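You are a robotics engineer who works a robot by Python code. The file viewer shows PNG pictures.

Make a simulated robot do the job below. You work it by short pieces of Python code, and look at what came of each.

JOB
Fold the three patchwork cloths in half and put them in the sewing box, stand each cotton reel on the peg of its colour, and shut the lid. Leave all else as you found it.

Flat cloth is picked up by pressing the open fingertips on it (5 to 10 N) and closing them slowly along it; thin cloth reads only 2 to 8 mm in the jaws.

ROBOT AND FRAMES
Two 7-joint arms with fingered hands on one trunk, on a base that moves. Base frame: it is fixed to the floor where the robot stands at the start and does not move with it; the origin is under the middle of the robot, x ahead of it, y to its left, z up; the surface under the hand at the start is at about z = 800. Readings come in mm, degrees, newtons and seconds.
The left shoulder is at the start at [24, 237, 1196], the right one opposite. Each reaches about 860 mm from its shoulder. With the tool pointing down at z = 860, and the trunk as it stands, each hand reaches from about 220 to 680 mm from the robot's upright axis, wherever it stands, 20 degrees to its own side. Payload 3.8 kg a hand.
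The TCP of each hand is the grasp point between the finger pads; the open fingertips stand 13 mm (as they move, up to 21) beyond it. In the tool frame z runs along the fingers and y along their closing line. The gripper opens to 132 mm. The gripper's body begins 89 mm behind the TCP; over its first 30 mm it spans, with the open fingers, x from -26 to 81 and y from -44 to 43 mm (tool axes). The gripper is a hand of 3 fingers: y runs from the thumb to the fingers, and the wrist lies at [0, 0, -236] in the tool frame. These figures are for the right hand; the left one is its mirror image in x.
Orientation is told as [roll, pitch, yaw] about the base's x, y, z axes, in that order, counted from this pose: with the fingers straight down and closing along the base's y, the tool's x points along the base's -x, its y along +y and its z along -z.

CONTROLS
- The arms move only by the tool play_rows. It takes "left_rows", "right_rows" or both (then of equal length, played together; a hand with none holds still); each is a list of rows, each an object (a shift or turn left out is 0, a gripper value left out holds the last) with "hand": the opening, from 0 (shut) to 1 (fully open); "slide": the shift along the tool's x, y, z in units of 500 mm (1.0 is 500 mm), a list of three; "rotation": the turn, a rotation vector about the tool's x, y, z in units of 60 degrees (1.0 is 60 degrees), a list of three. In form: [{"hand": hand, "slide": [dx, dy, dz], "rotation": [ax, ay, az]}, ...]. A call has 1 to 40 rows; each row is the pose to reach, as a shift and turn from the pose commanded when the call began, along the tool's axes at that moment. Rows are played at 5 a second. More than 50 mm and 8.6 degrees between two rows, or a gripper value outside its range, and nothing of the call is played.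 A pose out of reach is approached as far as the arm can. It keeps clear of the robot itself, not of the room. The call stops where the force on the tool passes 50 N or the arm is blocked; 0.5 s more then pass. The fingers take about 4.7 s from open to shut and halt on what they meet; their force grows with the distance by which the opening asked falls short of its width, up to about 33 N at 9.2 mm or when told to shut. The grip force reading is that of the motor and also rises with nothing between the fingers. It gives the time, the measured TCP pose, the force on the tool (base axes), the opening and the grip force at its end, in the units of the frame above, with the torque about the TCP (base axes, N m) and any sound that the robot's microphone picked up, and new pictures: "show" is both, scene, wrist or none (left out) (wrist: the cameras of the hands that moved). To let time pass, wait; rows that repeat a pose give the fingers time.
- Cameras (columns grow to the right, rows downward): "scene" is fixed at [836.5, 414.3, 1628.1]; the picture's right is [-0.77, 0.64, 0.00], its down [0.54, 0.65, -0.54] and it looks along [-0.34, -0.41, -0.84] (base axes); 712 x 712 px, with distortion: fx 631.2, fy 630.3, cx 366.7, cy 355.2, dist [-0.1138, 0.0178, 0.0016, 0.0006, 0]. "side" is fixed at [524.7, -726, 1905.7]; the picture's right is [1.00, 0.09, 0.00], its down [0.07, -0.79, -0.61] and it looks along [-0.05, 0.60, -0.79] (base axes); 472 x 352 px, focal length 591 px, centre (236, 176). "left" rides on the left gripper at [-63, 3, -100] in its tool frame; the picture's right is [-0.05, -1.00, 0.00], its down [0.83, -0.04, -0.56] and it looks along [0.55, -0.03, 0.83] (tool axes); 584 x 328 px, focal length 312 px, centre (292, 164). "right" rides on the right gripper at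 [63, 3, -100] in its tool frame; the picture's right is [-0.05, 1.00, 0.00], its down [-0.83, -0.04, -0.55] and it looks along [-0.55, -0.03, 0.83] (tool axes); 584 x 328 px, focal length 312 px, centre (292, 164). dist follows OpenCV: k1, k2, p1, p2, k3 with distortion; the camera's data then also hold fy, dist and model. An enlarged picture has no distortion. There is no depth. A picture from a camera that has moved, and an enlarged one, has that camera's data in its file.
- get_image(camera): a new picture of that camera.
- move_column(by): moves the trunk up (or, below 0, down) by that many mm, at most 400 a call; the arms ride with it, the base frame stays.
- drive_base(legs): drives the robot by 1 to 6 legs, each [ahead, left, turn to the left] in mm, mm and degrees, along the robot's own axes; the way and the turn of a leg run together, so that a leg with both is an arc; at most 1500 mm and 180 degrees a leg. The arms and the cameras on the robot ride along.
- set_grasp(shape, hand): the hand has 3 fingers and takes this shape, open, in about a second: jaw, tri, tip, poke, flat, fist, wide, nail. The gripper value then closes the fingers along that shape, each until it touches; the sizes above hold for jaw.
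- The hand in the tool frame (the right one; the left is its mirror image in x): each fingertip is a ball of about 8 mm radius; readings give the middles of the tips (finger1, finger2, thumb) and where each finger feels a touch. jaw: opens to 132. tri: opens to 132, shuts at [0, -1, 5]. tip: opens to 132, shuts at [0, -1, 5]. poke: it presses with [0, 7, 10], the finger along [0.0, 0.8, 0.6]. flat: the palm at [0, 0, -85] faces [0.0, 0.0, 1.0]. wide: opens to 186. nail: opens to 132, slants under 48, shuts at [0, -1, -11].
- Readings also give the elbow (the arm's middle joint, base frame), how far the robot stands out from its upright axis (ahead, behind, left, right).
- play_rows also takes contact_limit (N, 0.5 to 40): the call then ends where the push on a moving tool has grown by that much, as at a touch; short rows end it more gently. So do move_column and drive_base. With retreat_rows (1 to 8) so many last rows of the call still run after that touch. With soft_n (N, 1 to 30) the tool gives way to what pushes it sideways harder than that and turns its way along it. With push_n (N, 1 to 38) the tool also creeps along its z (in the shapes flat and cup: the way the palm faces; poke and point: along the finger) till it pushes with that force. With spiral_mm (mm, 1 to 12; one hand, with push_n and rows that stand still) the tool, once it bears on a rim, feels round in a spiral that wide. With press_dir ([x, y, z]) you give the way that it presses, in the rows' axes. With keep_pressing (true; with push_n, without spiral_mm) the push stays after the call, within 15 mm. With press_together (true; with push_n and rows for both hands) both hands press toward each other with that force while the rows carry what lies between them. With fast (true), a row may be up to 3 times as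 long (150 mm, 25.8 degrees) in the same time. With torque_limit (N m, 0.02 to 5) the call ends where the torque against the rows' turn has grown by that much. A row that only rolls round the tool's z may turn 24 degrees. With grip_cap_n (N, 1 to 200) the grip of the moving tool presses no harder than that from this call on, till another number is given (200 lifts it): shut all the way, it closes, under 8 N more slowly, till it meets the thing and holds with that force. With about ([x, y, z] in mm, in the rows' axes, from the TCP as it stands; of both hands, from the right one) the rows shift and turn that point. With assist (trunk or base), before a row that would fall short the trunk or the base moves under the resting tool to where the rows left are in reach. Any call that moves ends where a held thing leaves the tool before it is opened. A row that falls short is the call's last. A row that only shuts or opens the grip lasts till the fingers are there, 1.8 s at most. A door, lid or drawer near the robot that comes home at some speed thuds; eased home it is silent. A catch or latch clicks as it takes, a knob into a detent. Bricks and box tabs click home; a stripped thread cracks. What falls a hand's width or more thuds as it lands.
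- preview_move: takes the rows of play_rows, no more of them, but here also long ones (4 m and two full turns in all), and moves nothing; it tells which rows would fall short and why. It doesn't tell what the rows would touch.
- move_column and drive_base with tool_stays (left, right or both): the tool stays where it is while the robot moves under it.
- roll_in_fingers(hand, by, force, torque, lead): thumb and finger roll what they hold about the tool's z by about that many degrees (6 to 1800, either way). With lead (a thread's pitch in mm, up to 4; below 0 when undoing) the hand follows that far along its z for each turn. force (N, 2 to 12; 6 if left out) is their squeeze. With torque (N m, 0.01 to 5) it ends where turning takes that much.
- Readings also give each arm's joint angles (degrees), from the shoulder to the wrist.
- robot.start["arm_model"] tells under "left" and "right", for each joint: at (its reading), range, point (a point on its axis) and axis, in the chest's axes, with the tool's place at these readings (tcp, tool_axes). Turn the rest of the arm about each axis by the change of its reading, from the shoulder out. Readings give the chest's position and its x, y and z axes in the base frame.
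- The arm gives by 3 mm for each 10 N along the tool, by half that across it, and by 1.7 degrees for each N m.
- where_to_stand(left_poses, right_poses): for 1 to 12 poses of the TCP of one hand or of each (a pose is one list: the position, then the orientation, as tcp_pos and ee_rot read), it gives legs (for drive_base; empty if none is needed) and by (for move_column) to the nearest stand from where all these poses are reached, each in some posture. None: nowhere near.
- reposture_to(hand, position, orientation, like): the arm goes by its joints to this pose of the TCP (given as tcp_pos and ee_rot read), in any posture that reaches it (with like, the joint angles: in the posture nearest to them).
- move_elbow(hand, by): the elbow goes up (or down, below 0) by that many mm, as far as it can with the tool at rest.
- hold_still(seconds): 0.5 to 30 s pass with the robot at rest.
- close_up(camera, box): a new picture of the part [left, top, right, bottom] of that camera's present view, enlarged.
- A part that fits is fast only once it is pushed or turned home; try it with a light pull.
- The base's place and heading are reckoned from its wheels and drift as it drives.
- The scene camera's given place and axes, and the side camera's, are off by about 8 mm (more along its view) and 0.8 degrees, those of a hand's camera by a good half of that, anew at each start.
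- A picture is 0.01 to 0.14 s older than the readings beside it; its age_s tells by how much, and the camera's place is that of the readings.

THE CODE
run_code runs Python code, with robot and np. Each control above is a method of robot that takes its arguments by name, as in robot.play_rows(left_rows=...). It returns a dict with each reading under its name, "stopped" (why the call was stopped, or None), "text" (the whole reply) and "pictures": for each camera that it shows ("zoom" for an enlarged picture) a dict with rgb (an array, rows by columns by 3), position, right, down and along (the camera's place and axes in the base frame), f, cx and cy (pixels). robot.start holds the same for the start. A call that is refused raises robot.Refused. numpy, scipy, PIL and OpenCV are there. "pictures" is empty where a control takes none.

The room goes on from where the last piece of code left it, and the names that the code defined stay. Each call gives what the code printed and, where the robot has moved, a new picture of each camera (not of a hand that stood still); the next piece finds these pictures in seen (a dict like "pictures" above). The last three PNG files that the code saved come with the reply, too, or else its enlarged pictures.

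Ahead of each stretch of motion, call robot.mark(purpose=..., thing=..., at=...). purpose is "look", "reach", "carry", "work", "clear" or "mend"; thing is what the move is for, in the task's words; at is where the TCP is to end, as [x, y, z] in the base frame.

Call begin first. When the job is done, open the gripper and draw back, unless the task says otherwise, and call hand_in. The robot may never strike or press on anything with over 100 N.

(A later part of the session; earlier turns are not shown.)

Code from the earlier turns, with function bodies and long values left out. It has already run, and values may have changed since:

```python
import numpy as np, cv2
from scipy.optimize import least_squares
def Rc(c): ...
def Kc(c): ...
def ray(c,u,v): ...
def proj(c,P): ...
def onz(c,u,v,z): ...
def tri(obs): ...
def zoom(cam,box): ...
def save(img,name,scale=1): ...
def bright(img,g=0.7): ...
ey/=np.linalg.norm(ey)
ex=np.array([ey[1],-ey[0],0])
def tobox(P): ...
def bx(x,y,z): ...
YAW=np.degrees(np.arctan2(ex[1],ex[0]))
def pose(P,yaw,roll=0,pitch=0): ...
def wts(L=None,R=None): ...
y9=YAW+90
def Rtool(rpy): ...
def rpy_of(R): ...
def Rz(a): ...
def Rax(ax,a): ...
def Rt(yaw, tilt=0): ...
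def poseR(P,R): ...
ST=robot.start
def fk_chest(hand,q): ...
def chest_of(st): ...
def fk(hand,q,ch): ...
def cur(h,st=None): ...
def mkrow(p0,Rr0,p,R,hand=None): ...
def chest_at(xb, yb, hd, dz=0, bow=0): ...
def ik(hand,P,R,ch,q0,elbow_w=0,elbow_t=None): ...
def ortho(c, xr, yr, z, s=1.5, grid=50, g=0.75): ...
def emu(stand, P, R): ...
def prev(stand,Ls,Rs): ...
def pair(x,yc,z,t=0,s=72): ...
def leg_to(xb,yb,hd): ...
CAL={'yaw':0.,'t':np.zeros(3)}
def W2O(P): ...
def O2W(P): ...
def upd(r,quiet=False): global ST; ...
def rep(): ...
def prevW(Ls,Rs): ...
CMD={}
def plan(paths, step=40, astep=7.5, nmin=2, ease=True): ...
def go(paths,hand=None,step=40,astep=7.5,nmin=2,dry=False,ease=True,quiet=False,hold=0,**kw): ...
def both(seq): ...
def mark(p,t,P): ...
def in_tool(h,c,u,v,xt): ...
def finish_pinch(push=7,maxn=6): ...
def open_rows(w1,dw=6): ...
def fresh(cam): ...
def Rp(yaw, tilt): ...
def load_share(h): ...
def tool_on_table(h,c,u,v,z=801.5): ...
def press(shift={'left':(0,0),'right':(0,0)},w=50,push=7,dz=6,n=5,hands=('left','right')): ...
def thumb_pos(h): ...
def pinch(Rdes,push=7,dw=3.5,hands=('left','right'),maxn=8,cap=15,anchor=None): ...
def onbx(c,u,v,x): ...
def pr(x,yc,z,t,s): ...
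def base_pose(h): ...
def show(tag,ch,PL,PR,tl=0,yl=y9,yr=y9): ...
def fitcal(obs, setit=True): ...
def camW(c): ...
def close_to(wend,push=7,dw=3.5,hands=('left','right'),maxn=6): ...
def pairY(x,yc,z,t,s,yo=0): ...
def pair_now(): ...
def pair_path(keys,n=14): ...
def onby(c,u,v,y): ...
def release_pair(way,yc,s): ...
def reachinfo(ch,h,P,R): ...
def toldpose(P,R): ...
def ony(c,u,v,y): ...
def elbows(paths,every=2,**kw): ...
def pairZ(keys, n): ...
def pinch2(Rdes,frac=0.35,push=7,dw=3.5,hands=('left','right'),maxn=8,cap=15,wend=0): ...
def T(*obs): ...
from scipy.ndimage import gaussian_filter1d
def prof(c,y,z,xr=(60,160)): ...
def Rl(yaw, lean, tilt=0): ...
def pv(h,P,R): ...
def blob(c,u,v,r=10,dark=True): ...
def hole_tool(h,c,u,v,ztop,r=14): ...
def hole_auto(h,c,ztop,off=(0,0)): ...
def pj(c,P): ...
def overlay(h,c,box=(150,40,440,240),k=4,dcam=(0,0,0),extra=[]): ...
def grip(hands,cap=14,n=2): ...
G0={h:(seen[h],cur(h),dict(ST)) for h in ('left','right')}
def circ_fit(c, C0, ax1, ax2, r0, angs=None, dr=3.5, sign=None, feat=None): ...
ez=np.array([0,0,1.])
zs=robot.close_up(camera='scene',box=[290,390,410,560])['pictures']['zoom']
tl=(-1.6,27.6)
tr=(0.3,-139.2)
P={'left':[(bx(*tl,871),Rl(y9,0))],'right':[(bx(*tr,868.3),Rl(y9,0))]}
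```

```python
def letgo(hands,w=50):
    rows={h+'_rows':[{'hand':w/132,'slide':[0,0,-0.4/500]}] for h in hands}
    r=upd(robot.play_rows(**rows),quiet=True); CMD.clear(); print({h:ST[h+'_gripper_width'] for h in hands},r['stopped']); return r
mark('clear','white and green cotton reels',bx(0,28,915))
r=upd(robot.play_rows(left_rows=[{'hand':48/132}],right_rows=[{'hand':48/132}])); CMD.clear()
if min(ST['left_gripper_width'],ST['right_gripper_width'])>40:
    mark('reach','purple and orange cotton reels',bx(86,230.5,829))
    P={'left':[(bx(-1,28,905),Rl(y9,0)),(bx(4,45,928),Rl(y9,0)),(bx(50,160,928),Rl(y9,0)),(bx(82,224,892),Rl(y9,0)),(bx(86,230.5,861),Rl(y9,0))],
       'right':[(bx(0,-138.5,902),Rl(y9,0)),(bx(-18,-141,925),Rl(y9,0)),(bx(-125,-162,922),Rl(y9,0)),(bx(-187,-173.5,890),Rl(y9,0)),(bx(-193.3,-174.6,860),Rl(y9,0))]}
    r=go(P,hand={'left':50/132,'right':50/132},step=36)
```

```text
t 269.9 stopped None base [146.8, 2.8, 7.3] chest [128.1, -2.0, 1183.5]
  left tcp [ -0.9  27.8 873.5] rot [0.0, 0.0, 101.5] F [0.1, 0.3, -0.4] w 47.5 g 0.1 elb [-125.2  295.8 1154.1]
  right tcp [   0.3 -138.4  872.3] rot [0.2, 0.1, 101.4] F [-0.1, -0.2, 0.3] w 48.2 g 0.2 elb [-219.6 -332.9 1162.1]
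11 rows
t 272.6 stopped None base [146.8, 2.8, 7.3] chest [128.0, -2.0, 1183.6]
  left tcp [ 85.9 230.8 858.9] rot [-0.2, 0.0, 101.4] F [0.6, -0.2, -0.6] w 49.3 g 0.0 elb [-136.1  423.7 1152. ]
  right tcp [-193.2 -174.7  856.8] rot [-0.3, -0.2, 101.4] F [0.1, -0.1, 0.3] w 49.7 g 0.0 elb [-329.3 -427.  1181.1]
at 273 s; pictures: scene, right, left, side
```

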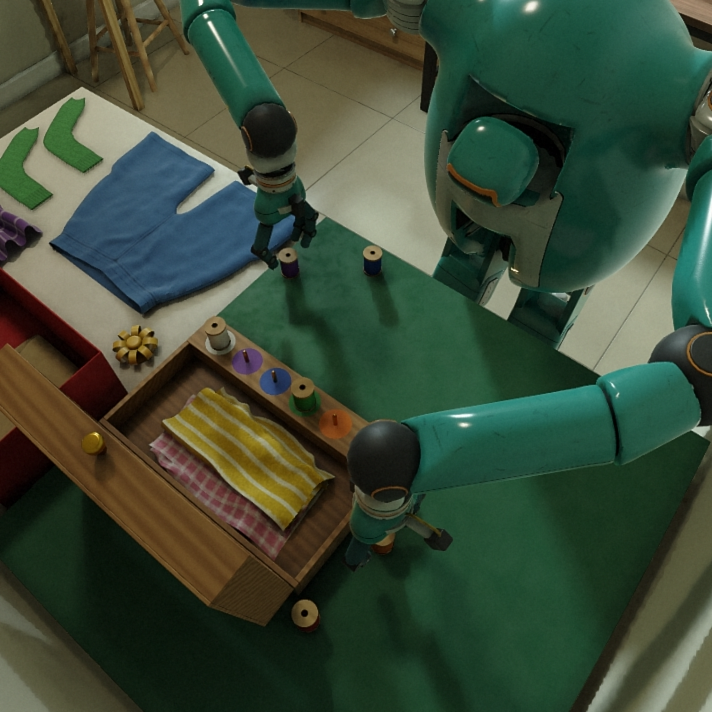

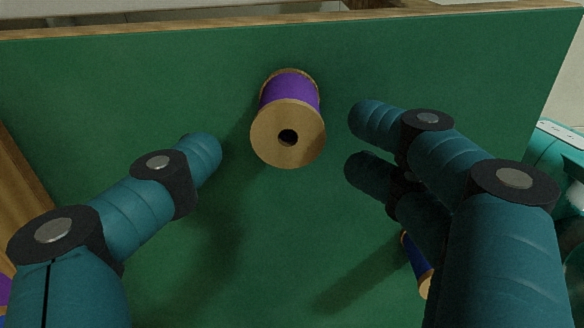

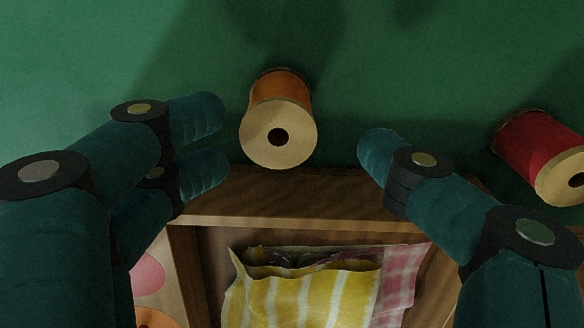

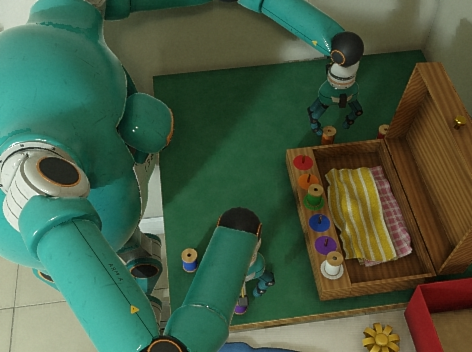

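```python
REF={'left':(np.array([-3.6,0.5]),845.5),'right':(np.array([0.2,-0.3]),841.9)}
def reel_off(h,c,u,v):
    p,R=cur(h); Ph=onz(c,u,v,REF[h][1]); Ch,rh,eh,_=circ_fit(c,Ph,np.array([1.,0,0]),np.array([0,1.,0]),4.3,dr=2)
    d=(R.T@(Ch-p)); d=d[:2]-REF[h][0]
    T=tobox(O2W(p+R[:,:2]@d)); print(h,'hole r',rh,'tool offset',np.round(d,1),'-> TCP',np.round(T,1)); return T
TL=reel_off('left',seen['left'],278,136); TR=reel_off('right',seen['right'],287.5,137.5)
CMD.clear()
P={'left':[(bx(TL[0],TL[1],847),Rl(y9,0)),(bx(TL[0],TL[1],829),Rl(y9,0))],
   'right':[(bx(TR[0],TR[1],844),Rl(y9,0)),(bx(TR[0],TR[1],826),Rl(y9,0))]}
if abs(TL[0]-86)<7 and abs(TL[1]-230.5)<7 and abs(TR[0]+193)<7 and abs(TR[1]+174.6)<7:
    r=go(P,hand={'left':lambda s:(50-5*s)/132,'right':lambda s:(50-5*s)/132},step=14)
    grip(('left','right'),n=1)
```

```text
left hole r 4.03 tool offset [2.1 4.4] -> TCP [ 81.5 228.8 858.9]
right hole r 3.92 tool offset [ 0.4 -1. ] -> TCP [-192.2 -175.1  856.8]
5 rows
t 274.0 stopped None base [146.8, 2.8, 7.3] chest [128.1, -1.9, 1183.6]
  left tcp [ 81.4 228.5 829. ] rot [-0.1, 0.0, 101.5] F [0.2, 0.1, -0.5] w 45.2 g 0.0 elb [-138.   419.8 1135.8]
  right tcp [-192.4 -175.1  825.7] rot [0.2, 0.1, 101.4] F [-0.1, -0.1, 0.3] w 44.1 g 0.0 elb [-324.5 -424.  1161.9]
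t 275.7 stopped None base [146.8, 2.8, 7.3] chest [128.0, -2.0, 1183.6]
  left tcp [ 81.3 228.4 829. ] rot [-0.1, 0.0, 101.5] F [0.2, 0.1, -0.5] w 23.9 g 10.7 elb [-137.5  420.9 1136.1]
  right tcp [-192.5 -175.3  825.8] rot [0.1, 0.1, 101.4] F [-0.1, -0.2, 0.4] w 23.6 g 13.9 elb [-324.5 -424.  1161.9]
  >> left_touch: [[-9.3, 15.0, 5.0], [8.6, 15.0, 4.8], [1.2, -12.5, 4.0]]
  >> right_touch: [[7.4, 15.4, 5.5], [-7.9, 15.9, 5.5], [-0.2, -13.0, 3.4]]
left [[-11.7, 19.6, 4.9], [12.1, 19.3, 4.7], [0.5, -19.6, 4.2]] [[-9.3, 15.0, 5.0], [8.6, 15.0, 4.8], [1.2, -12.5, 4.0]]
right [[11.8, 19.0, 4.4], [-12.1, 20.8, 5.2], [0.5, -18.8, 3.8]] [[7.4, 15.4, 5.5], [-7.9, 15.9, 5.5], [-0.2, -13.0, 3.4]]
at 276 s; pictures: scene, right, left, side
```

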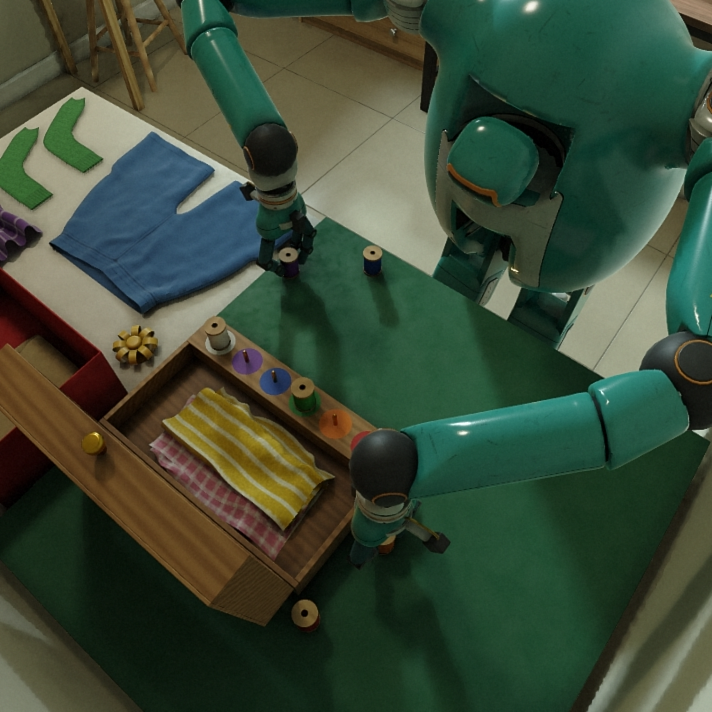

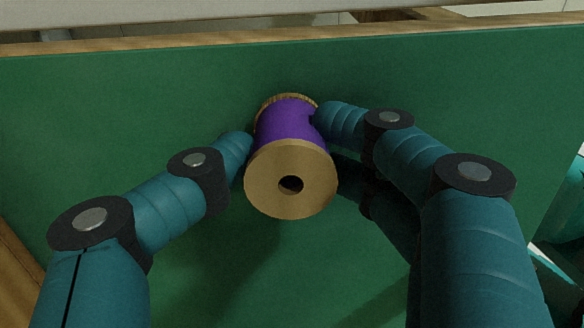

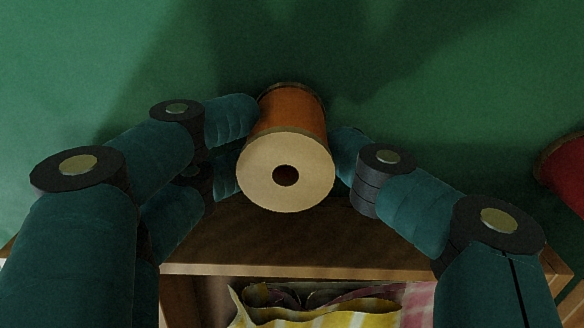

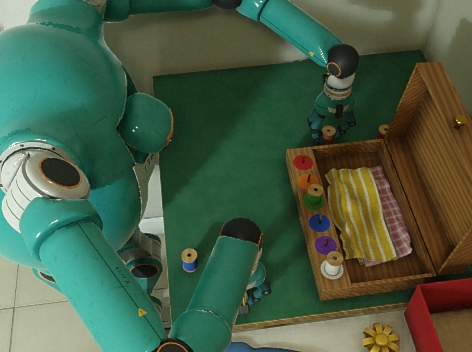

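```python
mark('carry','purple and orange cotton reels',bx(-1,84,873))
P={'left':[(bx(80,228,872),Rl(y9,0)),(bx(66,205,922),Rl(y9,0)),(bx(20,122,942),Rl(y9,0)),(bx(-1.2,84,936),Rl(y9,0))],
   'right':[(bx(-188,-173,868),Rl(y9,0)),(bx(-152,-150,918),Rl(y9,0)),(bx(-50,-97,940),Rl(y9,0)),(bx(0.2,-82.5,933),Rl(y9,0))]}
r=go(P,hand={'left':0,'right':0},step=34)
def peg_off(h,zg,disc_uv,hole_uv):
    c=seen[h]; p,R=cur(h); zt=zg-REF[h][1]   # tool z of the reel's top
    Ch,rh,eh,_=circ_fit(c,onz(c,*hole_uv,p[2]-zt),R[:,0],R[:,1],4.2,dr=2)
    a0=180 if h=='left' else 0; zd=REF[h][1]+1.3
    D,rd,ed,nd=circ_fit(c,onz(c,*disc_uv,zd),R[:,0],R[:,1],23,angs=a0+np.arange(-100,101,4))
    a=R.T@(Ch-p); b=R.T@(D-p); print(h,'hole',np.round(a,1),rh,'disc',np.round(b,1),rd,ed,'offset',np.round((b-a)[:2],1),'-> TCP',np.round(tobox(O2W(p+R[:,:2]@(b-a)[:2])),1))
    return tobox(O2W(p+R[:,:2]@(b-a)[:2]))
TL=peg_off('left',829,(288,72),(285.5,175)); TR=peg_off('right',825.8,(290,78),(291,184))
```

```text
11 rows
t 278.4 stopped None base [146.8, 2.8, 7.3] chest [128.1, -1.9, 1183.5]
  left tcp [ -1.8  83.8 936.2] rot [0.0, 0.0, 101.5] F [0.3, 0.3, -0.6] w 23.3 g 14.0 elb [-120.9  357.4 1189.2]
  right tcp [  0.2 -81.5 932. ] rot [0.3, 0.2, 101.5] F [-0.3, -0.2, 0.1] w 23.6 g 14.0 elb [-197.4 -303.7 1187.8]
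  >> left_touch: [[-9.9, 14.9, 5.6], [9.6, 15.1, 5.2], [0.7, -14.1, 3.7]]
  >> right_touch: [[7.5, 15.3, 5.0], [-8.7, 15.6, 4.7], [0.2, -12.6, 3.8]]
left hole [-226.1  -80.5  -16.5] 4.7 disc [-183.2  -82.2   89.4] 21.87 0.44 offset [42.9 -1.7] -> TCP [ -0.1  40.8 936.2]
right hole [173.6 197.6 -14.5] 4.34 disc [127.8 194.7  90.3] 22.41 0.47 offset [-45.8  -2.9] -> TCP [  3.  -35.7 931.8]
at 278 s; pictures: scene, right, left, side
```

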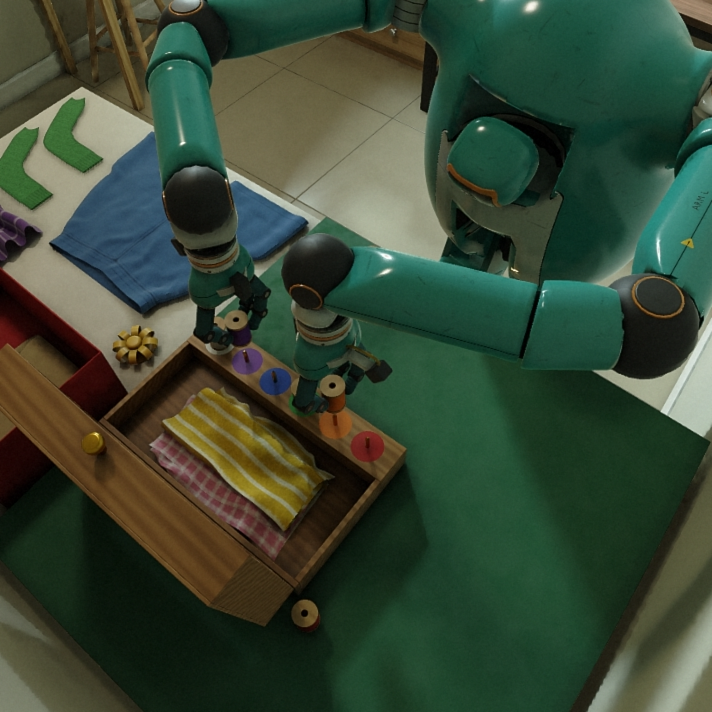

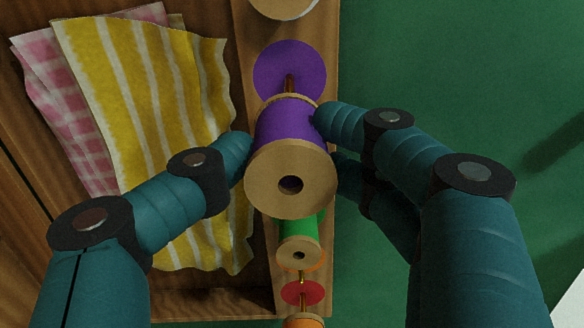

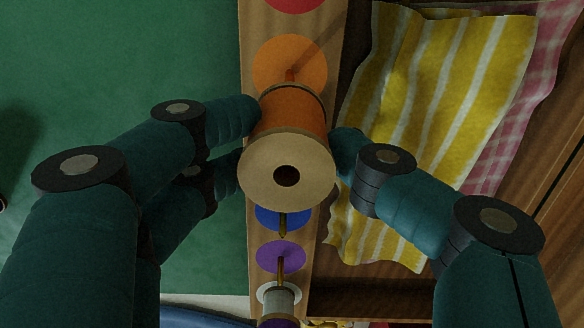

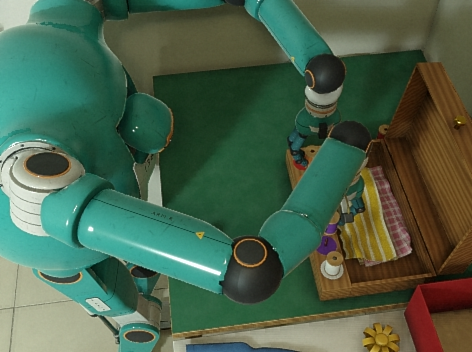

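```python
TL=peg_off('left',829,(290,72),(286,176)); TR=peg_off('right',825.8,(290,78),(291,184))
```

```text
left hole [ -3.4   0.9 -16.5] 4.2 disc [-4.   0.5 89.4] 22.98 0.15 offset [-0.5 -0.4] -> TCP [ -1.4  84.3 936.2]
right hole [ -0.7  -0.1 -16.1] 4.12 disc [ 1.9 -1.  88.8] 22.37 0.1 offset [ 2.6 -0.9] -> TCP [  1.1 -84.1 932. ]
at 278 s; pictures: none, as the robot has not moved
```

```python
tl=(-1.3,84.1); tr=(0.5,-83.4)
P={'left':[(bx(*tl,921),Rl(y9,0)),(bx(*tl,906),Rl(y9,0))],'right':[(bx(*tr,917),Rl(y9,0)),(bx(*tr,902),Rl(y9,0))]}
r=go(P,hand={'left':0,'right':0},step=20)
P={'left':[(bx(*tl,871.5),Rl(y9,0))],'right':[(bx(*tr,868),Rl(y9,0))]}
r=go(P,hand={'left':0,'right':0},step=4.5,ease=False,contact_limit=4)
```

```text
2 rows
t 279.1 stopped None base [146.8, 2.8, 7.3] chest [128.6, -1.8, 1183.4]
  left tcp [ -0.9  83.5 905.6] rot [0.0, 0.0, 101.4] F [0.2, 0.4, -0.4] w 23.3 g 14.2 elb [-121.2  355.1 1172.1]
  right tcp [  0.3 -83.2 901. ] rot [0.2, 0.2, 101.4] F [0.0, 0.0, 0.1] w 23.6 g 13.8 elb [-198.  -302.5 1171. ]
  >> left_touch: [[-8.8, 14.6, 5.3], [8.4, 14.8, 4.4], [1.0, -14.3, 4.3]]
  >> right_touch: [[8.4, 15.5, 5.3], [-8.0, 16.2, 4.9], [0.0, -13.6, 3.7]]
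8 rows
t 281.0 stopped None base [146.8, 2.8, 7.3] chest [127.7, -2.0, 1183.6]
  left tcp [ -1.5  84.2 873.5] rot [0.0, 0.0, 101.5] F [0.8, 0.3, 2.4] w 23.4 g 13.8 elb [-123.8  353.8 1154.8]
  right tcp [  0.2 -83.5 869. ] rot [0.2, 0.2, 101.4] F [0.1, -0.5, 2.7] w 23.8 g 13.6 elb [-198.5 -299.2 1154.1]
  >> left_touch: [[-9.6, 15.4, 5.0], [8.2, 13.6, 4.4], [1.2, -14.5, 3.7]]
  >> right_touch: [[8.5, 15.0, 5.3], [-8.1, 15.8, 4.6], [0.0, -13.3, 3.4]]
at 281 s; pictures: scene, right, left, side
```

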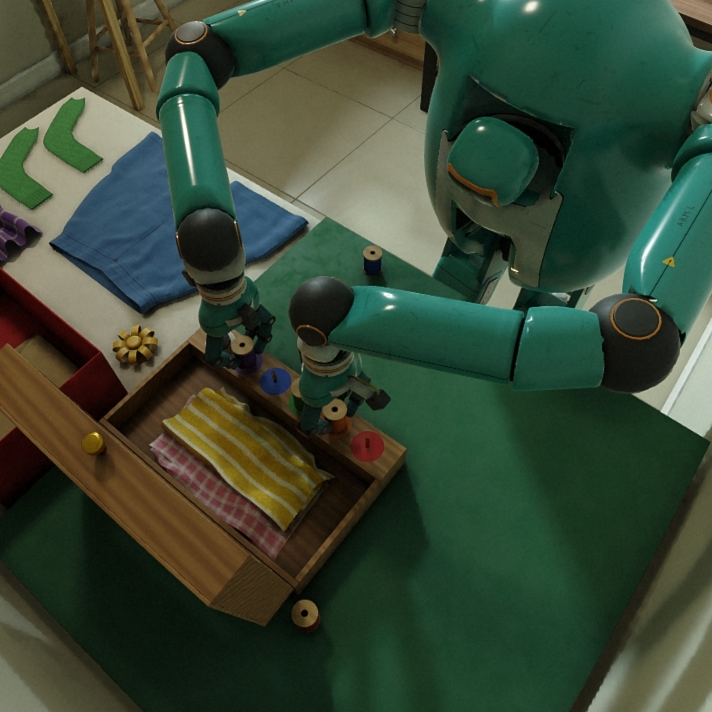

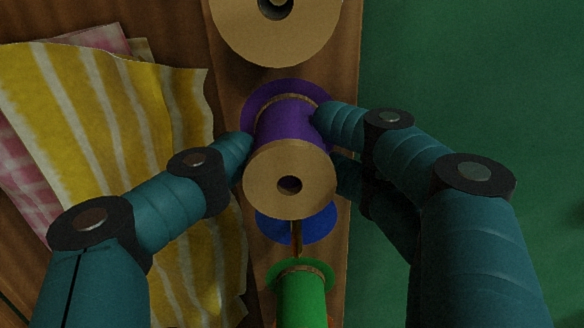

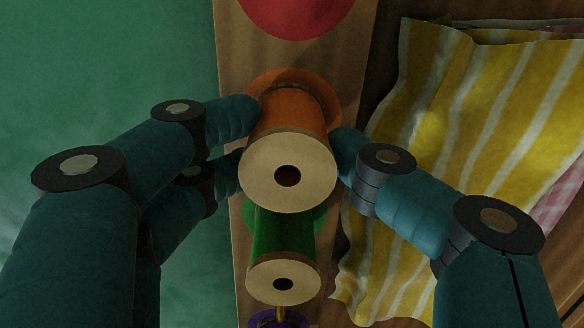

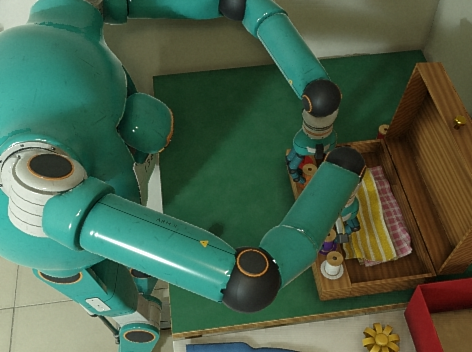

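```python
for t in (18,20,22,24,26):
    print('red',t,[pv('left',bx(219,214,z),Rl(y9-10,6,t))[:60] for z in (832,862)])
for t in (-3,-6,-9):
    print('blue',t,[pv('right',bx(-284,-67,z),Rl(y9,0,t))[:50] for z in (826,860,885)])
ch=chest_of(ST); q0=np.array(ST['left_joint angles'])
for nm,P_,R_ in (('red',bx(218,214,832),Rl(y9-10,6,23)),('redpeg',bx(-2,140.5,876),Rl(y9,6,23)),('redpeg hi',bx(-2,140.5,940),Rl(y9,6,23)),('mid',bx(100,200,930),Rl(y9-5,6,23))):
    q,e,a,pts=ik('left',W2O(P_),Rz(CAL['yaw'])@R_,ch,q0); print(nm,np.round(q),round(e,1),np.round(tobox(O2W(pts[3]))))
zs=robot.close_up(camera='scene',box=[260,570,350,660])['pictures']['zoom']; C,r_,e,n=circ_fit(zs,bx(217,214,835.5),ex,ey,16.1); print('red',np.round(tobox(C),1),r_,e)
zs=robot.close_up(camera='scene',box=[327,210,417,300])['pictures']['zoom']; C,r_,e,n=circ_fit(zs,bx(-285,-68,835.5),ex,ey,16.1); print('blue',np.round(tobox(C),1),r_,e)
```

```text
red 18 ['every row is in reach', 'every row is in reach']
red 20 ['every row is in reach', 'every row is in reach']
red 22 ['every row is in reach', 'every row is in reach']
red 24 ['every row is in reach', 'every row is in reach']
red 26 ['every row is in reach', 'every row is in reach']
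blue -3 ['every row is in reach', 'right hand would fall short: row 1 (row 1: joint 4', 'right hand would fall short: row 1 (row 1: joint 4']
blue -6 ['every row is in reach', 'every row is in reach', 'every row is in reach']
blue -9 ['every row is in reach', 'every row is in reach', 'every row is in reach']
red [ 79.  31. -75.  42. -98.  53.  24.] 0.0 [-132.  375. 1120.]
redpeg [  78.   45.  -79.  110. -125.   74.   92.] 0.0 [-147.  453. 1145.]
redpeg hi [  84.   48.  -74.  113. -117.   79.   90.] 0.0 [-145.  457. 1180.]
mid [  83.   52.  -75.   93. -109.   66.   63.] 0.0 [-154.  478. 1184.]
red [217.9 214.1 835.5] 16.24 0.1
blue [-286.4  -67.8  835.5] 16.12 0.01
at 281 s; pictures: scene, side, 490_zoom.png, 491_zoom.png
```

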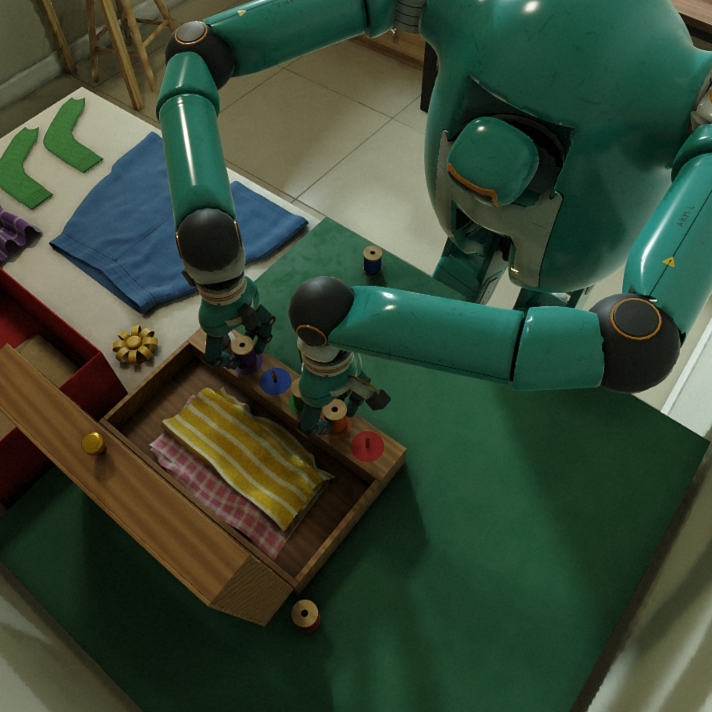

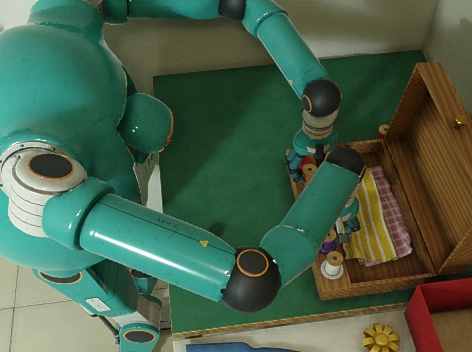

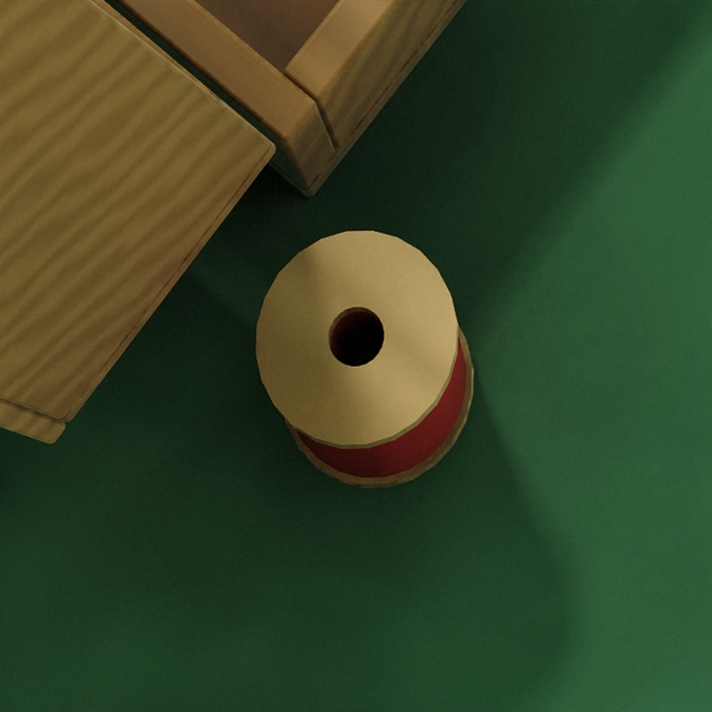

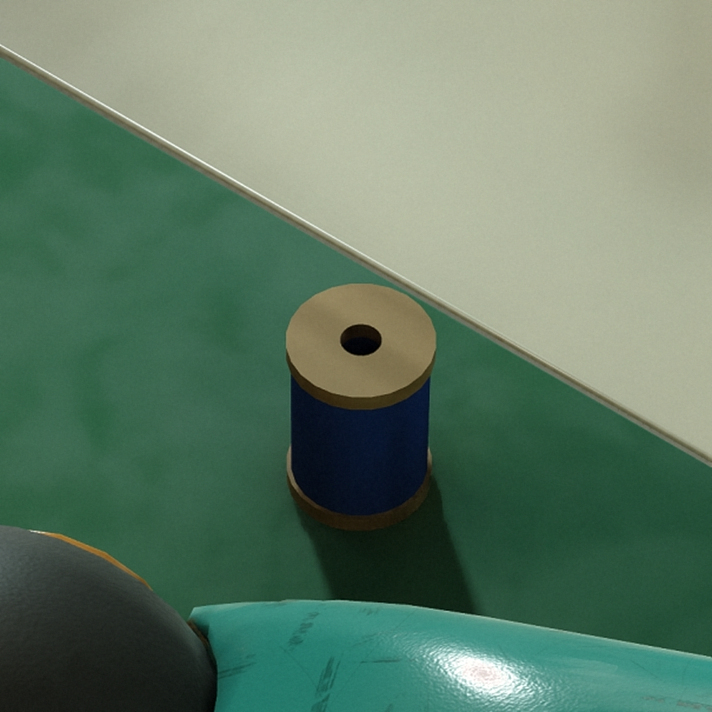

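```python
RR=Rl(y9-10,8,19); RB=Rl(y9,0,-6)
P={'left':[(bx(-1.5,84.2,905),Rl(y9,0)),(bx(8,98,930),Rl(y9,0,1)),(bx(85,180,930),Rl(y9-5,3,8)),(bx(160,212,900),Rl(y9-9,7,16)),(bx(205,215,874),RR),(bx(217,214.5,864),RR)],
   'right':[(bx(0.2,-83.5,902),Rl(y9,0)),(bx(-16,-83,927),Rl(y9,0,-0.5)),(bx(-130,-76,925),Rl(y9,0,-3)),(bx(-225,-70,900),Rl(y9,0,-6)),(bx(-274,-67.5,876),RB),(bx(-283,-67,860),RB)]}
elbows(P,step=36)
mark('clear','purple and orange cotton reels',bx(-1,84,915))
r=upd(robot.play_rows(left_rows=[{'hand':46/132}],right_rows=[{'hand':46/132}])); CMD.clear()
if min(ST['left_gripper_width'],ST['right_gripper_width'])>40:
    mark('reach','red and blue cotton reels',bx(217,214,831))
    r=go(P,hand={'left':52/132,'right':50/132},step=36)
```

```text
left [([-123.0, 355.0, 1162.0], 80, 0.0), ([-123.0, 374.0, 1187.0], 82, 0.0), ([-130.0, 413.0, 1187.0], 81, 0.0), ([-136.0, 434.0, 1181.0], 76, 0.0), ([-137.0, 428.0, 1160.0], 64, 0.0), ([-129.0, 382.0, 1139.0], 44, 0.0), ([-128.0, 366.0, 1135.0], 37, 0.0)]
right [([-199.0, -302.0, 1161.0], 88, 0.0), ([-206.0, -316.0, 1185.0], 96, 0.0), ([-224.0, -341.0, 1187.0], 111, 0.0), ([-237.0, -357.0, 1185.0], 125, 0.0), ([-245.0, -364.0, 1169.0], 135, 0.0), ([-301.0, -343.0, 1009.0], 141, 3.3), ([-310.0, -343.0, 1000.0], 141, 3.6)]
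t 282.3 stopped None base [146.8, 2.8, 7.3] chest [128.2, -1.9, 1183.4]
  left tcp [ -1.3  83.5 871.8] rot [0.0, 0.0, 101.5] F [0.4, 0.0, -0.3] w 45.1 g 0.1 elb [-123.8  352.6 1154. ]
  right tcp [  0.1 -83.3 867.5] rot [0.2, 0.1, 101.4] F [-0.1, 0.0, 0.5] w 45.4 g 0.1 elb [-198.9 -300.5 1153.1]
12 rows
t 285.7 stopped None base [146.8, 2.8, 7.3] chest [127.8, -2.0, 1183.7]
  left tcp [216.6 214.6 862.4] rot [-18.9, 7.9, 91.4] F [0.3, 0.1, -0.5] w 51.7 g 0.0 elb [-128.7  364.9 1134. ]
  right tcp [-283.5  -67.4  859.3] rot [5.8, 0.2, 101.3] F [0.1, 0.1, 0.5] w 49.9 g 0.1 elb [-249.9 -362.3 1134.9]
at 286 s; pictures: scene, right, left, side
```

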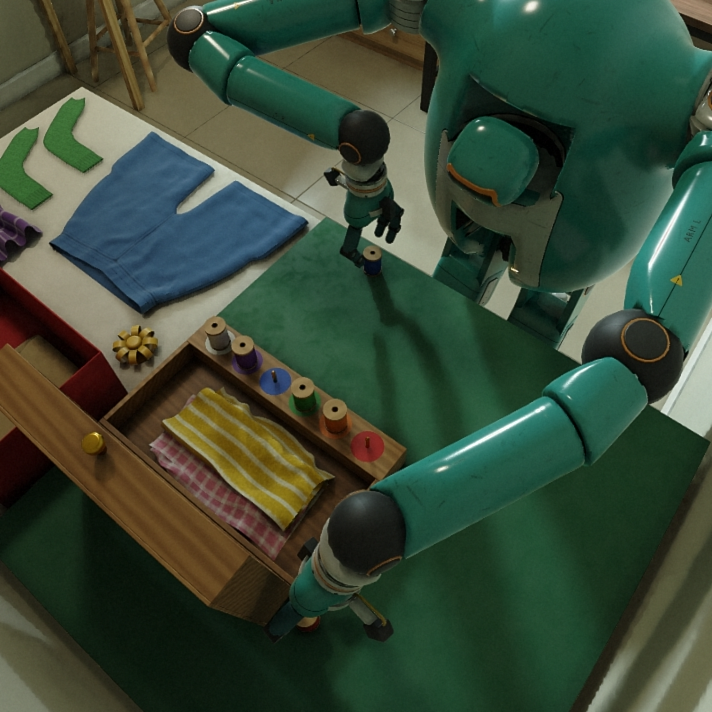

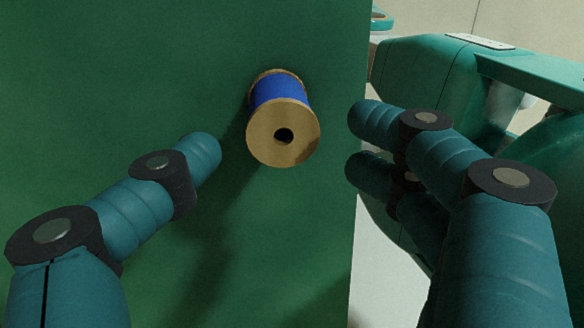

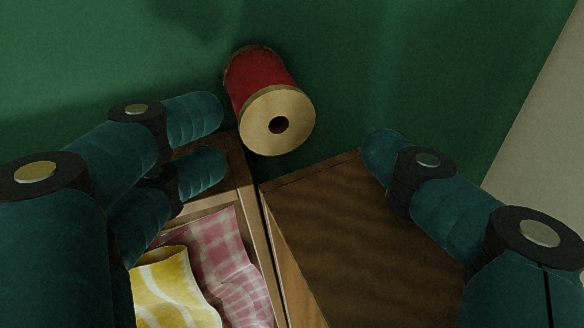

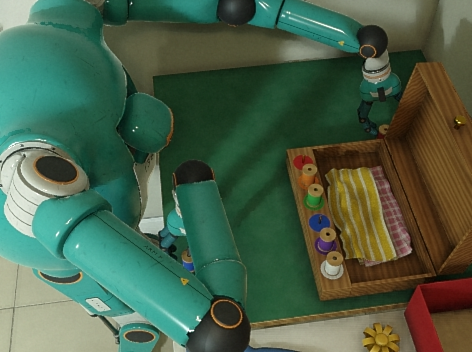

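```python
DC={'left':np.array([2.4,1.3,0]),'right':np.array([0,3.0,0])}
def ccam(h,c=None):
    c=dict(c or seen[h]); p,R=cur(h); c['position']=np.array(c['position'])+R@DC[h]; return c
X_,Y_=np.array([1.,0,0]),np.array([0,1.,0])
tg={}
for h,uv,Rw,z in (('left',(278.5,124.5),RR,831),('right',(284,135.5),RB,826)):
    c=ccam(h); Ph=onz(c,*uv,REF[h][1]); Ch,rh,eh,_=circ_fit(c,Ph,X_,Y_,4.2,dr=2); Ct,rt,et,_=circ_fit(c,Ch,X_,Y_,16.3,dr=2)
    W=O2W(Ch); T=W-Rw@np.array([0,1.9,4.5]); T[2]=z; tg[h]=T
    print(h,'hole',np.round(tobox(W),1),rh,'top',np.round(tobox(O2W(Ct)),1),rt,et,'TCP',np.round(tobox(T),1))
    for t in ((12,29,5),(-12,29,5),(0,-29,4),(12,20,5),(-12,20,5),(0,-20,4)): print('    ',np.round(tobox(T+Rw@np.array(t)),1))
c=ccam('left')
for nm,uv,z in (('lid rim bottom corner',(259,186),847),('lid back bottom corner',(360,148),843),('box corner bottom',(240,129),804)):
    print(nm,np.round(tobox(O2W(onz(c,*uv,z))),1))
```

```text
left hole [215.7 216.7 845.5] 4.05 top [215.5 216.6 845.5] 16.35 0.09 TCP [216.1 217.3 831. ]
     [188.3 208.1 818.6]
     [192.4 231.5 815.3]
     [244.5 213.1 836.6]
     [196.7 207.  821.5]
     [200.9 230.4 818.2]
     [236.1 214.1 833.7]
right hole [-285.2  -67.2  841.9] 3.8 top [-284.7  -68.   841.9] 16.57 0.26 TCP [-282.8  -67.2  826. ]
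     [-312.2  -79.2  824.1]
     [-312.2  -55.2  824.1]
     [-254.4  -67.2  819. ]
     [-303.2  -79.2  823.1]
     [-303.2  -55.2  823.1]
     [-263.4  -67.2  819.9]
lid rim bottom corner [202.6 186.  847. ]
lid back bottom corner [256.4 188.1 843. ]
box corner bottom [202.7 188.6 804. ]
at 286 s; pictures: none, as the robot has not moved
```

```python
CMD.clear()
P={'left':[(bx(216,217,851),RR),(bx(216,217.3,832),RR)],
   'right':[(bx(-282.6,-67.5,846),RB),(bx(-282.6,-67.5,826),RB)]}
r=go(P,hand={'left':lambda s:(52-8*s)/132,'right':lambda s:(50-5*s)/132},step=12)
if not r['stopped'] and abs(r['left_contact_force'][2])<3: grip(('left','right'),n=1)
```

```text
5 rows
t 287.2 stopped None base [146.8, 2.8, 7.3] chest [127.9, -2.0, 1183.7]
  left tcp [216.3 217.1 831.9] rot [-18.9, 7.9, 91.4] F [0.2, 0.3, -0.3] w 44.2 g 0.0 elb [-130.7  353.1 1118. ]
  right tcp [-282.1  -67.2  826.3] rot [6.2, -0.2, 101.8] F [0.2, 0.1, 0.5] w 45.3 g 0.2 elb [-256.  -362.4 1114.9]
t 288.9 stopped None base [146.8, 2.8, 7.3] chest [127.7, -2.0, 1183.7]
  left tcp [216.1 217.3 832.2] rot [-18.8, 7.9, 91.5] F [0.0, 0.4, 0.6] w 25.7 g 11.3 elb [-130.7  353.1 1118. ]
  right tcp [-282.1  -67.4  826.3] rot [6.1, -0.2, 101.7] F [0.2, 0.1, 0.5] w 24.8 g 14.3 elb [-256.  -362.4 1114.9]
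  >> left_touch: [[-8.8, 11.6, 6.1], [8.4, 14.6, 6.8], [0.6, -15.4, 2.6]]
  >> right_touch: [[8.5, 15.2, 4.2], [-7.8, 16.1, 3.7], [0.1, -12.7, 3.9]]
left [[-11.6, 17.4, 4.7], [11.7, 20.2, 4.3], [-0.5, -22.0, 4.5]] [[-8.8, 11.6, 6.1], [8.4, 14.6, 6.8], [0.6, -15.4, 2.6]]
right [[11.7, 19.9, 4.5], [-12.3, 21.2, 4.9], [-0.6, -18.9, 3.6]] [[8.5, 15.2, 4.2], [-7.8, 16.1, 3.7], [0.1, -12.7, 3.9]]
at 289 s; pictures: scene, right, left, side
```

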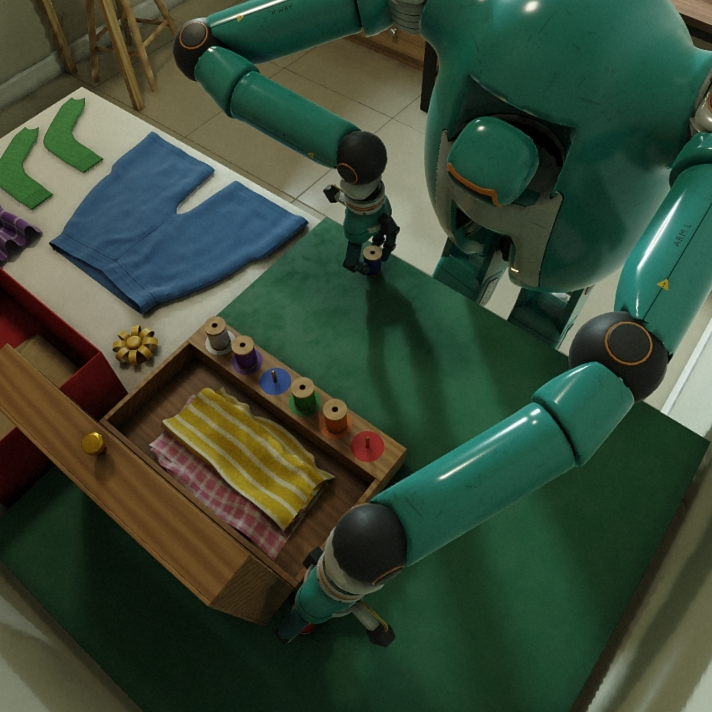

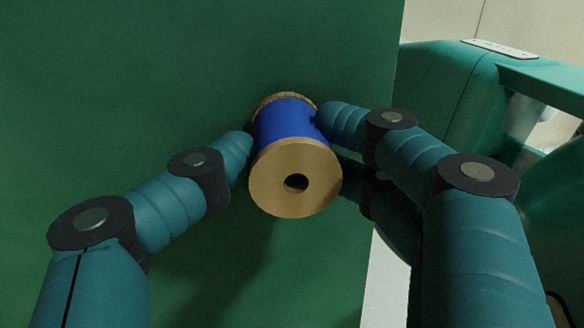

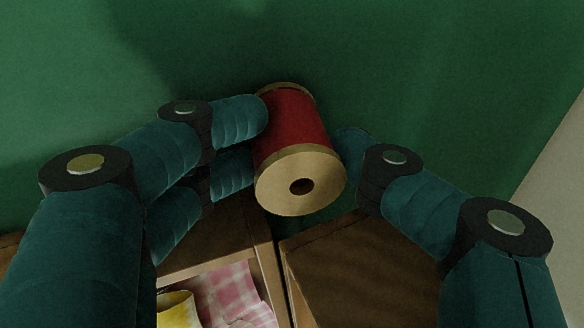

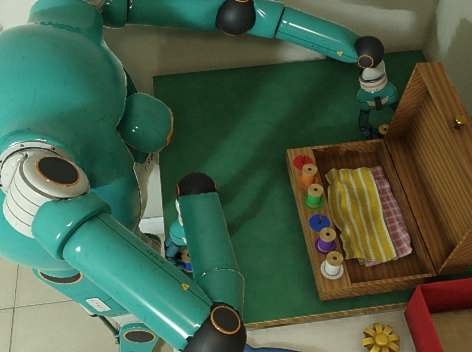

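```python
def reel_fit(h,c,x0,H=41,Rr=16.2,rh=4.2,draw=None,rad=(6,4,2.5,2,1.5)):
    # x0: top centre (tool) and the axis' two slopes (dx/dz, dy/dz, z pointing to the reel's foot)
    p,R=cur(h); c=ccam(h,c); im=cv2.GaussianBlur(c['rgb'].astype(np.float32),(0,0),0.8); camt=R.T@(c['position']-p)
    def model(x):
        a=np.array([x[3],x[4],1.]); a/=np.linalg.norm(a); e1=camt-x[:3]; e1=e1-a*(e1@a); e1/=np.linalg.norm(e1); e2=np.cross(a,e1)
        def ring(C,r,A):
            A=np.radians(A); u=np.cos(A)[:,None]*e1+np.sin(A)[:,None]*e2; return C+r*u, C+(r+0.5)*u
        parts=[ring(x[:3],Rr,np.arange(95,266,5)),ring(x[:3],rh,np.arange(0,360,20)),ring(x[:3]+H*a,Rr,np.arange(-60,61,4)),ring(x[:3]+3.6*a,Rr,np.arange(-60,61,6))]
        A=np.vstack([q[0] for q in parts]); B=np.vstack([q[1] for q in parts])
        ua=np.array(proj(c,p+A@R.T)); ub=np.array(proj(c,p+B@R.T)); n=ub-ua; return ua,n/np.linalg.norm(n,axis=1)[:,None]
    x=np.array(x0,float)
    for d in rad:
        ua,n=model(x); ts=np.arange(-d-1,d+1.01,0.2); uv=(ua[:,None,:]+ts[None,:,None]*n[:,None,:]).astype(np.float32)
        s=cv2.remap(im,uv[...,0],uv[...,1],cv2.INTER_CUBIC); g=np.linalg.norm(gaussian_filter1d(np.sqrt(np.maximum(s,0)+4),2,axis=1,order=1),axis=2)
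        k=g[:,5:-5].argmax(1)+5; tgt=ua+ts[k][:,None]*n
        sol=least_squares(lambda x:((model(x)[0]-tgt)*n).sum(1),x,loss='cauchy',f_scale=0.5,x_scale=[1,1,1,0.03,0.03]); x=sol.x
    if draw:
        k=4; box=(210,50,380,240); o=cv2.resize(bright(c['rgb'],0.6)[box[1]:box[3],box[0]:box[2]],None,fx=k,fy=k,interpolation=cv2.INTER_CUBIC).copy()
        for u in model(x)[0]: cv2.circle(o,tuple(int(a) for a in (u-[box[0],box[1]]+0.5)*k),1,(0,255,255),-1)
        save(o,draw,1)
    a=np.array([x[3],x[4],1.]); a/=np.linalg.norm(a); aw=Rz(-YAW-CAL['yaw'])@R@a
    print(h,'top',np.round(x[:3],1),'slopes deg',np.round(np.degrees(np.arctan(x[3:])),1),'foot',np.round(x[:3]+H*a,1),'axis in box',np.round(np.degrees(np.arcsin(aw[:2])),1),'res',np.round(np.median(np.abs(sol.fun)),2))
    return x,a
def seed(h,c,uv,zt,sl):
    p,R=cur(h); o,d=ray(ccam(h,c),*uv); o=R.T@(o-p); d=R.T@d; P=o+d*(zt-o[2])/d[2]; return [*P,*np.tan(np.radians(sl))]
xl,al=reel_fit('left',seen['left'],seed('left',seen['left'],(301,186),-13,(-8,9)),draw='fl.png')
xr,ar=reel_fit('right',seen['right'],seed('right',seen['right'],(296,183),-15,(0,-6)),draw='fr.png')
print('vertical in tool',np.round(np.degrees(np.arcsin(cur('left')[1].T@-ez)),1))
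```

```text
left top [  4.2  -2.4 -14.6] slopes deg [-8.3 10.3] foot [-1.7  4.8 25.3] axis in box [ 8.3 -1.1] res 0.4
right top [ -1.4   4.8 -14.4] slopes deg [-1.6 -3.6] foot [-2.6  2.2 26.5] axis in box [-2.5  1.8] res 0.51
vertical in tool [-7.9 18.6 69.7]
at 289 s; pictures: fl.png, fr.png
```

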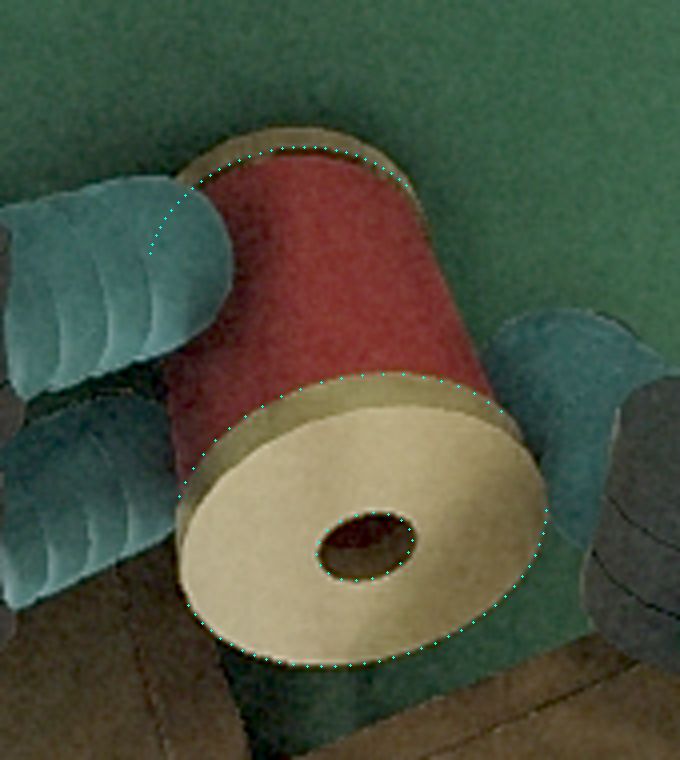

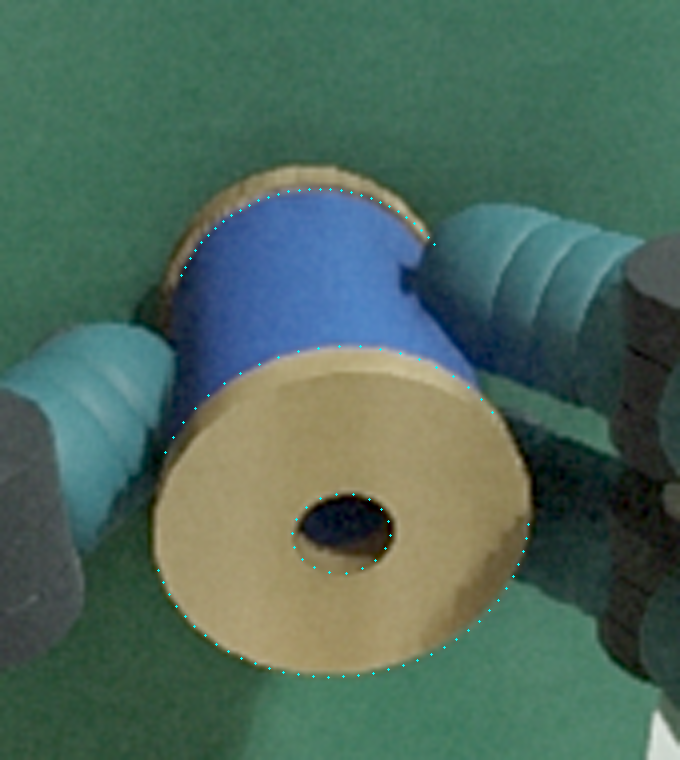

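```python
def reel_fit(h,c,x0,pose=None,H=41,Rr=16.2,rh=4.2,draw=None,rad=(6,4,2.5,2,1.5),arc=(-55,55)):
    p,R=pose or cur(h); c=dict(c); c['position']=np.array(c['position'])+R@DC[h]
    im=cv2.GaussianBlur(c['rgb'].astype(np.float32),(0,0),0.8); camt=R.T@(c['position']-p)
    def model(x):
        a=np.array([x[3],x[4],1.]); a/=np.linalg.norm(a); e1=camt-x[:3]; e1=e1-a*(e1@a); e1/=np.linalg.norm(e1); e2=np.cross(a,e1)
        def ring(C,r,A):
            A=np.radians(A); u=np.cos(A)[:,None]*e1+np.sin(A)[:,None]*e2; return C+r*u, C+(r+0.5)*u
        parts=[ring(x[:3]+H*a,Rr,np.linspace(*arc,30)),ring(x[:3],Rr,np.arange(95,266,5)),ring(x[:3],rh,np.arange(-100,101,20)),ring(x[:3]+3.6*a,Rr,np.arange(-60,61,6))]
        A=np.vstack([q[0] for q in parts]); B=np.vstack([q[1] for q in parts])
        ua=np.array(proj(c,p+A@R.T)); ub=np.array(proj(c,p+B@R.T)); n=ub-ua; return ua,n/np.linalg.norm(n,axis=1)[:,None]
    x=np.array(x0,float)
    for d in rad:
        ua,n=model(x); ts=np.arange(-d-1,d+1.01,0.2); uv=(ua[:,None,:]+ts[None,:,None]*n[:,None,:]).astype(np.float32)
        s=cv2.remap(im,uv[...,0],uv[...,1],cv2.INTER_CUBIC); g=np.linalg.norm(gaussian_filter1d(np.sqrt(np.maximum(s,0)+4),2,axis=1,order=1),axis=2)
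        f=np.clip((s[:30,:,0]-s[:30,:,1])/(s[:30,:,0]+s[:30,:,1]+10),-0.3,0.08); g[:30]=-gaussian_filter1d(f,2,axis=1,order=1)
        k=g[:,5:-5].argmax(1)+5; tgt=ua+ts[k][:,None]*n
        sol=least_squares(lambda x:((model(x)[0]-tgt)*n).sum(1),x,loss='cauchy',f_scale=0.5,x_scale=[1,1,1,0.03,0.03]); x=sol.x
    if draw:
        k=4; box=(210,50,380,240); o=cv2.resize(bright(c['rgb'],0.6)[box[1]:box[3],box[0]:box[2]],None,fx=k,fy=k,interpolation=cv2.INTER_CUBIC).copy()
        for u in model(x)[0]: cv2.circle(o,tuple(int(a) for a in (u-[box[0],box[1]]+0.5)*k),1,(0,255,255),-1)
        save(o,draw,1)
    a=np.array([x[3],x[4],1.]); a/=np.linalg.norm(a); aw=Rz(-YAW-CAL['yaw'])@R@a
    print(h,'top',np.round(x[:3],1),'slopes deg',np.round(np.degrees(np.arctan(x[3:])),1),'foot',np.round(x[:3]+H*a,1),'axis in box',np.round(np.degrees(np.arcsin(aw[:2])),1),'res',np.round(np.median(np.abs(sol.fun)),2))
    return x,a
reel_fit('left',G0['left'][0],[-1.2,1.8,-16,-0.03,0],pose=G0['left'][1])
reel_fit('right',G0['right'][0],[0.2,2.7,-15,0.03,0],pose=G0['right'][1])
xl,al=reel_fit('left',seen['left'],[4.2,-2.4,-14.6,-0.2,0.18],draw='fl.png',arc=(-25,60))
xr,ar=reel_fit('right',seen['right'],[-1.4,4.8,-14.4,0.03,-0.1],draw='fr.png')
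```

```text
left top [ -2.9   1.7 -18.3] slopes deg [-0.1 -0.9] foot [-3.   1.  22.7] axis in box [0.7 0.7] res 0.13
right top [  0.4   2.5 -15.6] slopes deg [ 2.5 -0.7] foot [ 2.2  1.9 25.4] axis in box [ 0.6 -2.6] res 0.29
left top [  2.1  -2.4 -17.4] slopes deg [-11.   12.1] foot [-5.5  6.  22. ] axis in box [7.  1.7] res 0.29
right top [ -0.1   5.  -16.2] slopes deg [ 2.1 -5.2] foot [ 1.4  1.3 24.6] axis in box [-0.9 -1.9] res 0.31
at 289 s; pictures: fl.png, fr.png
```

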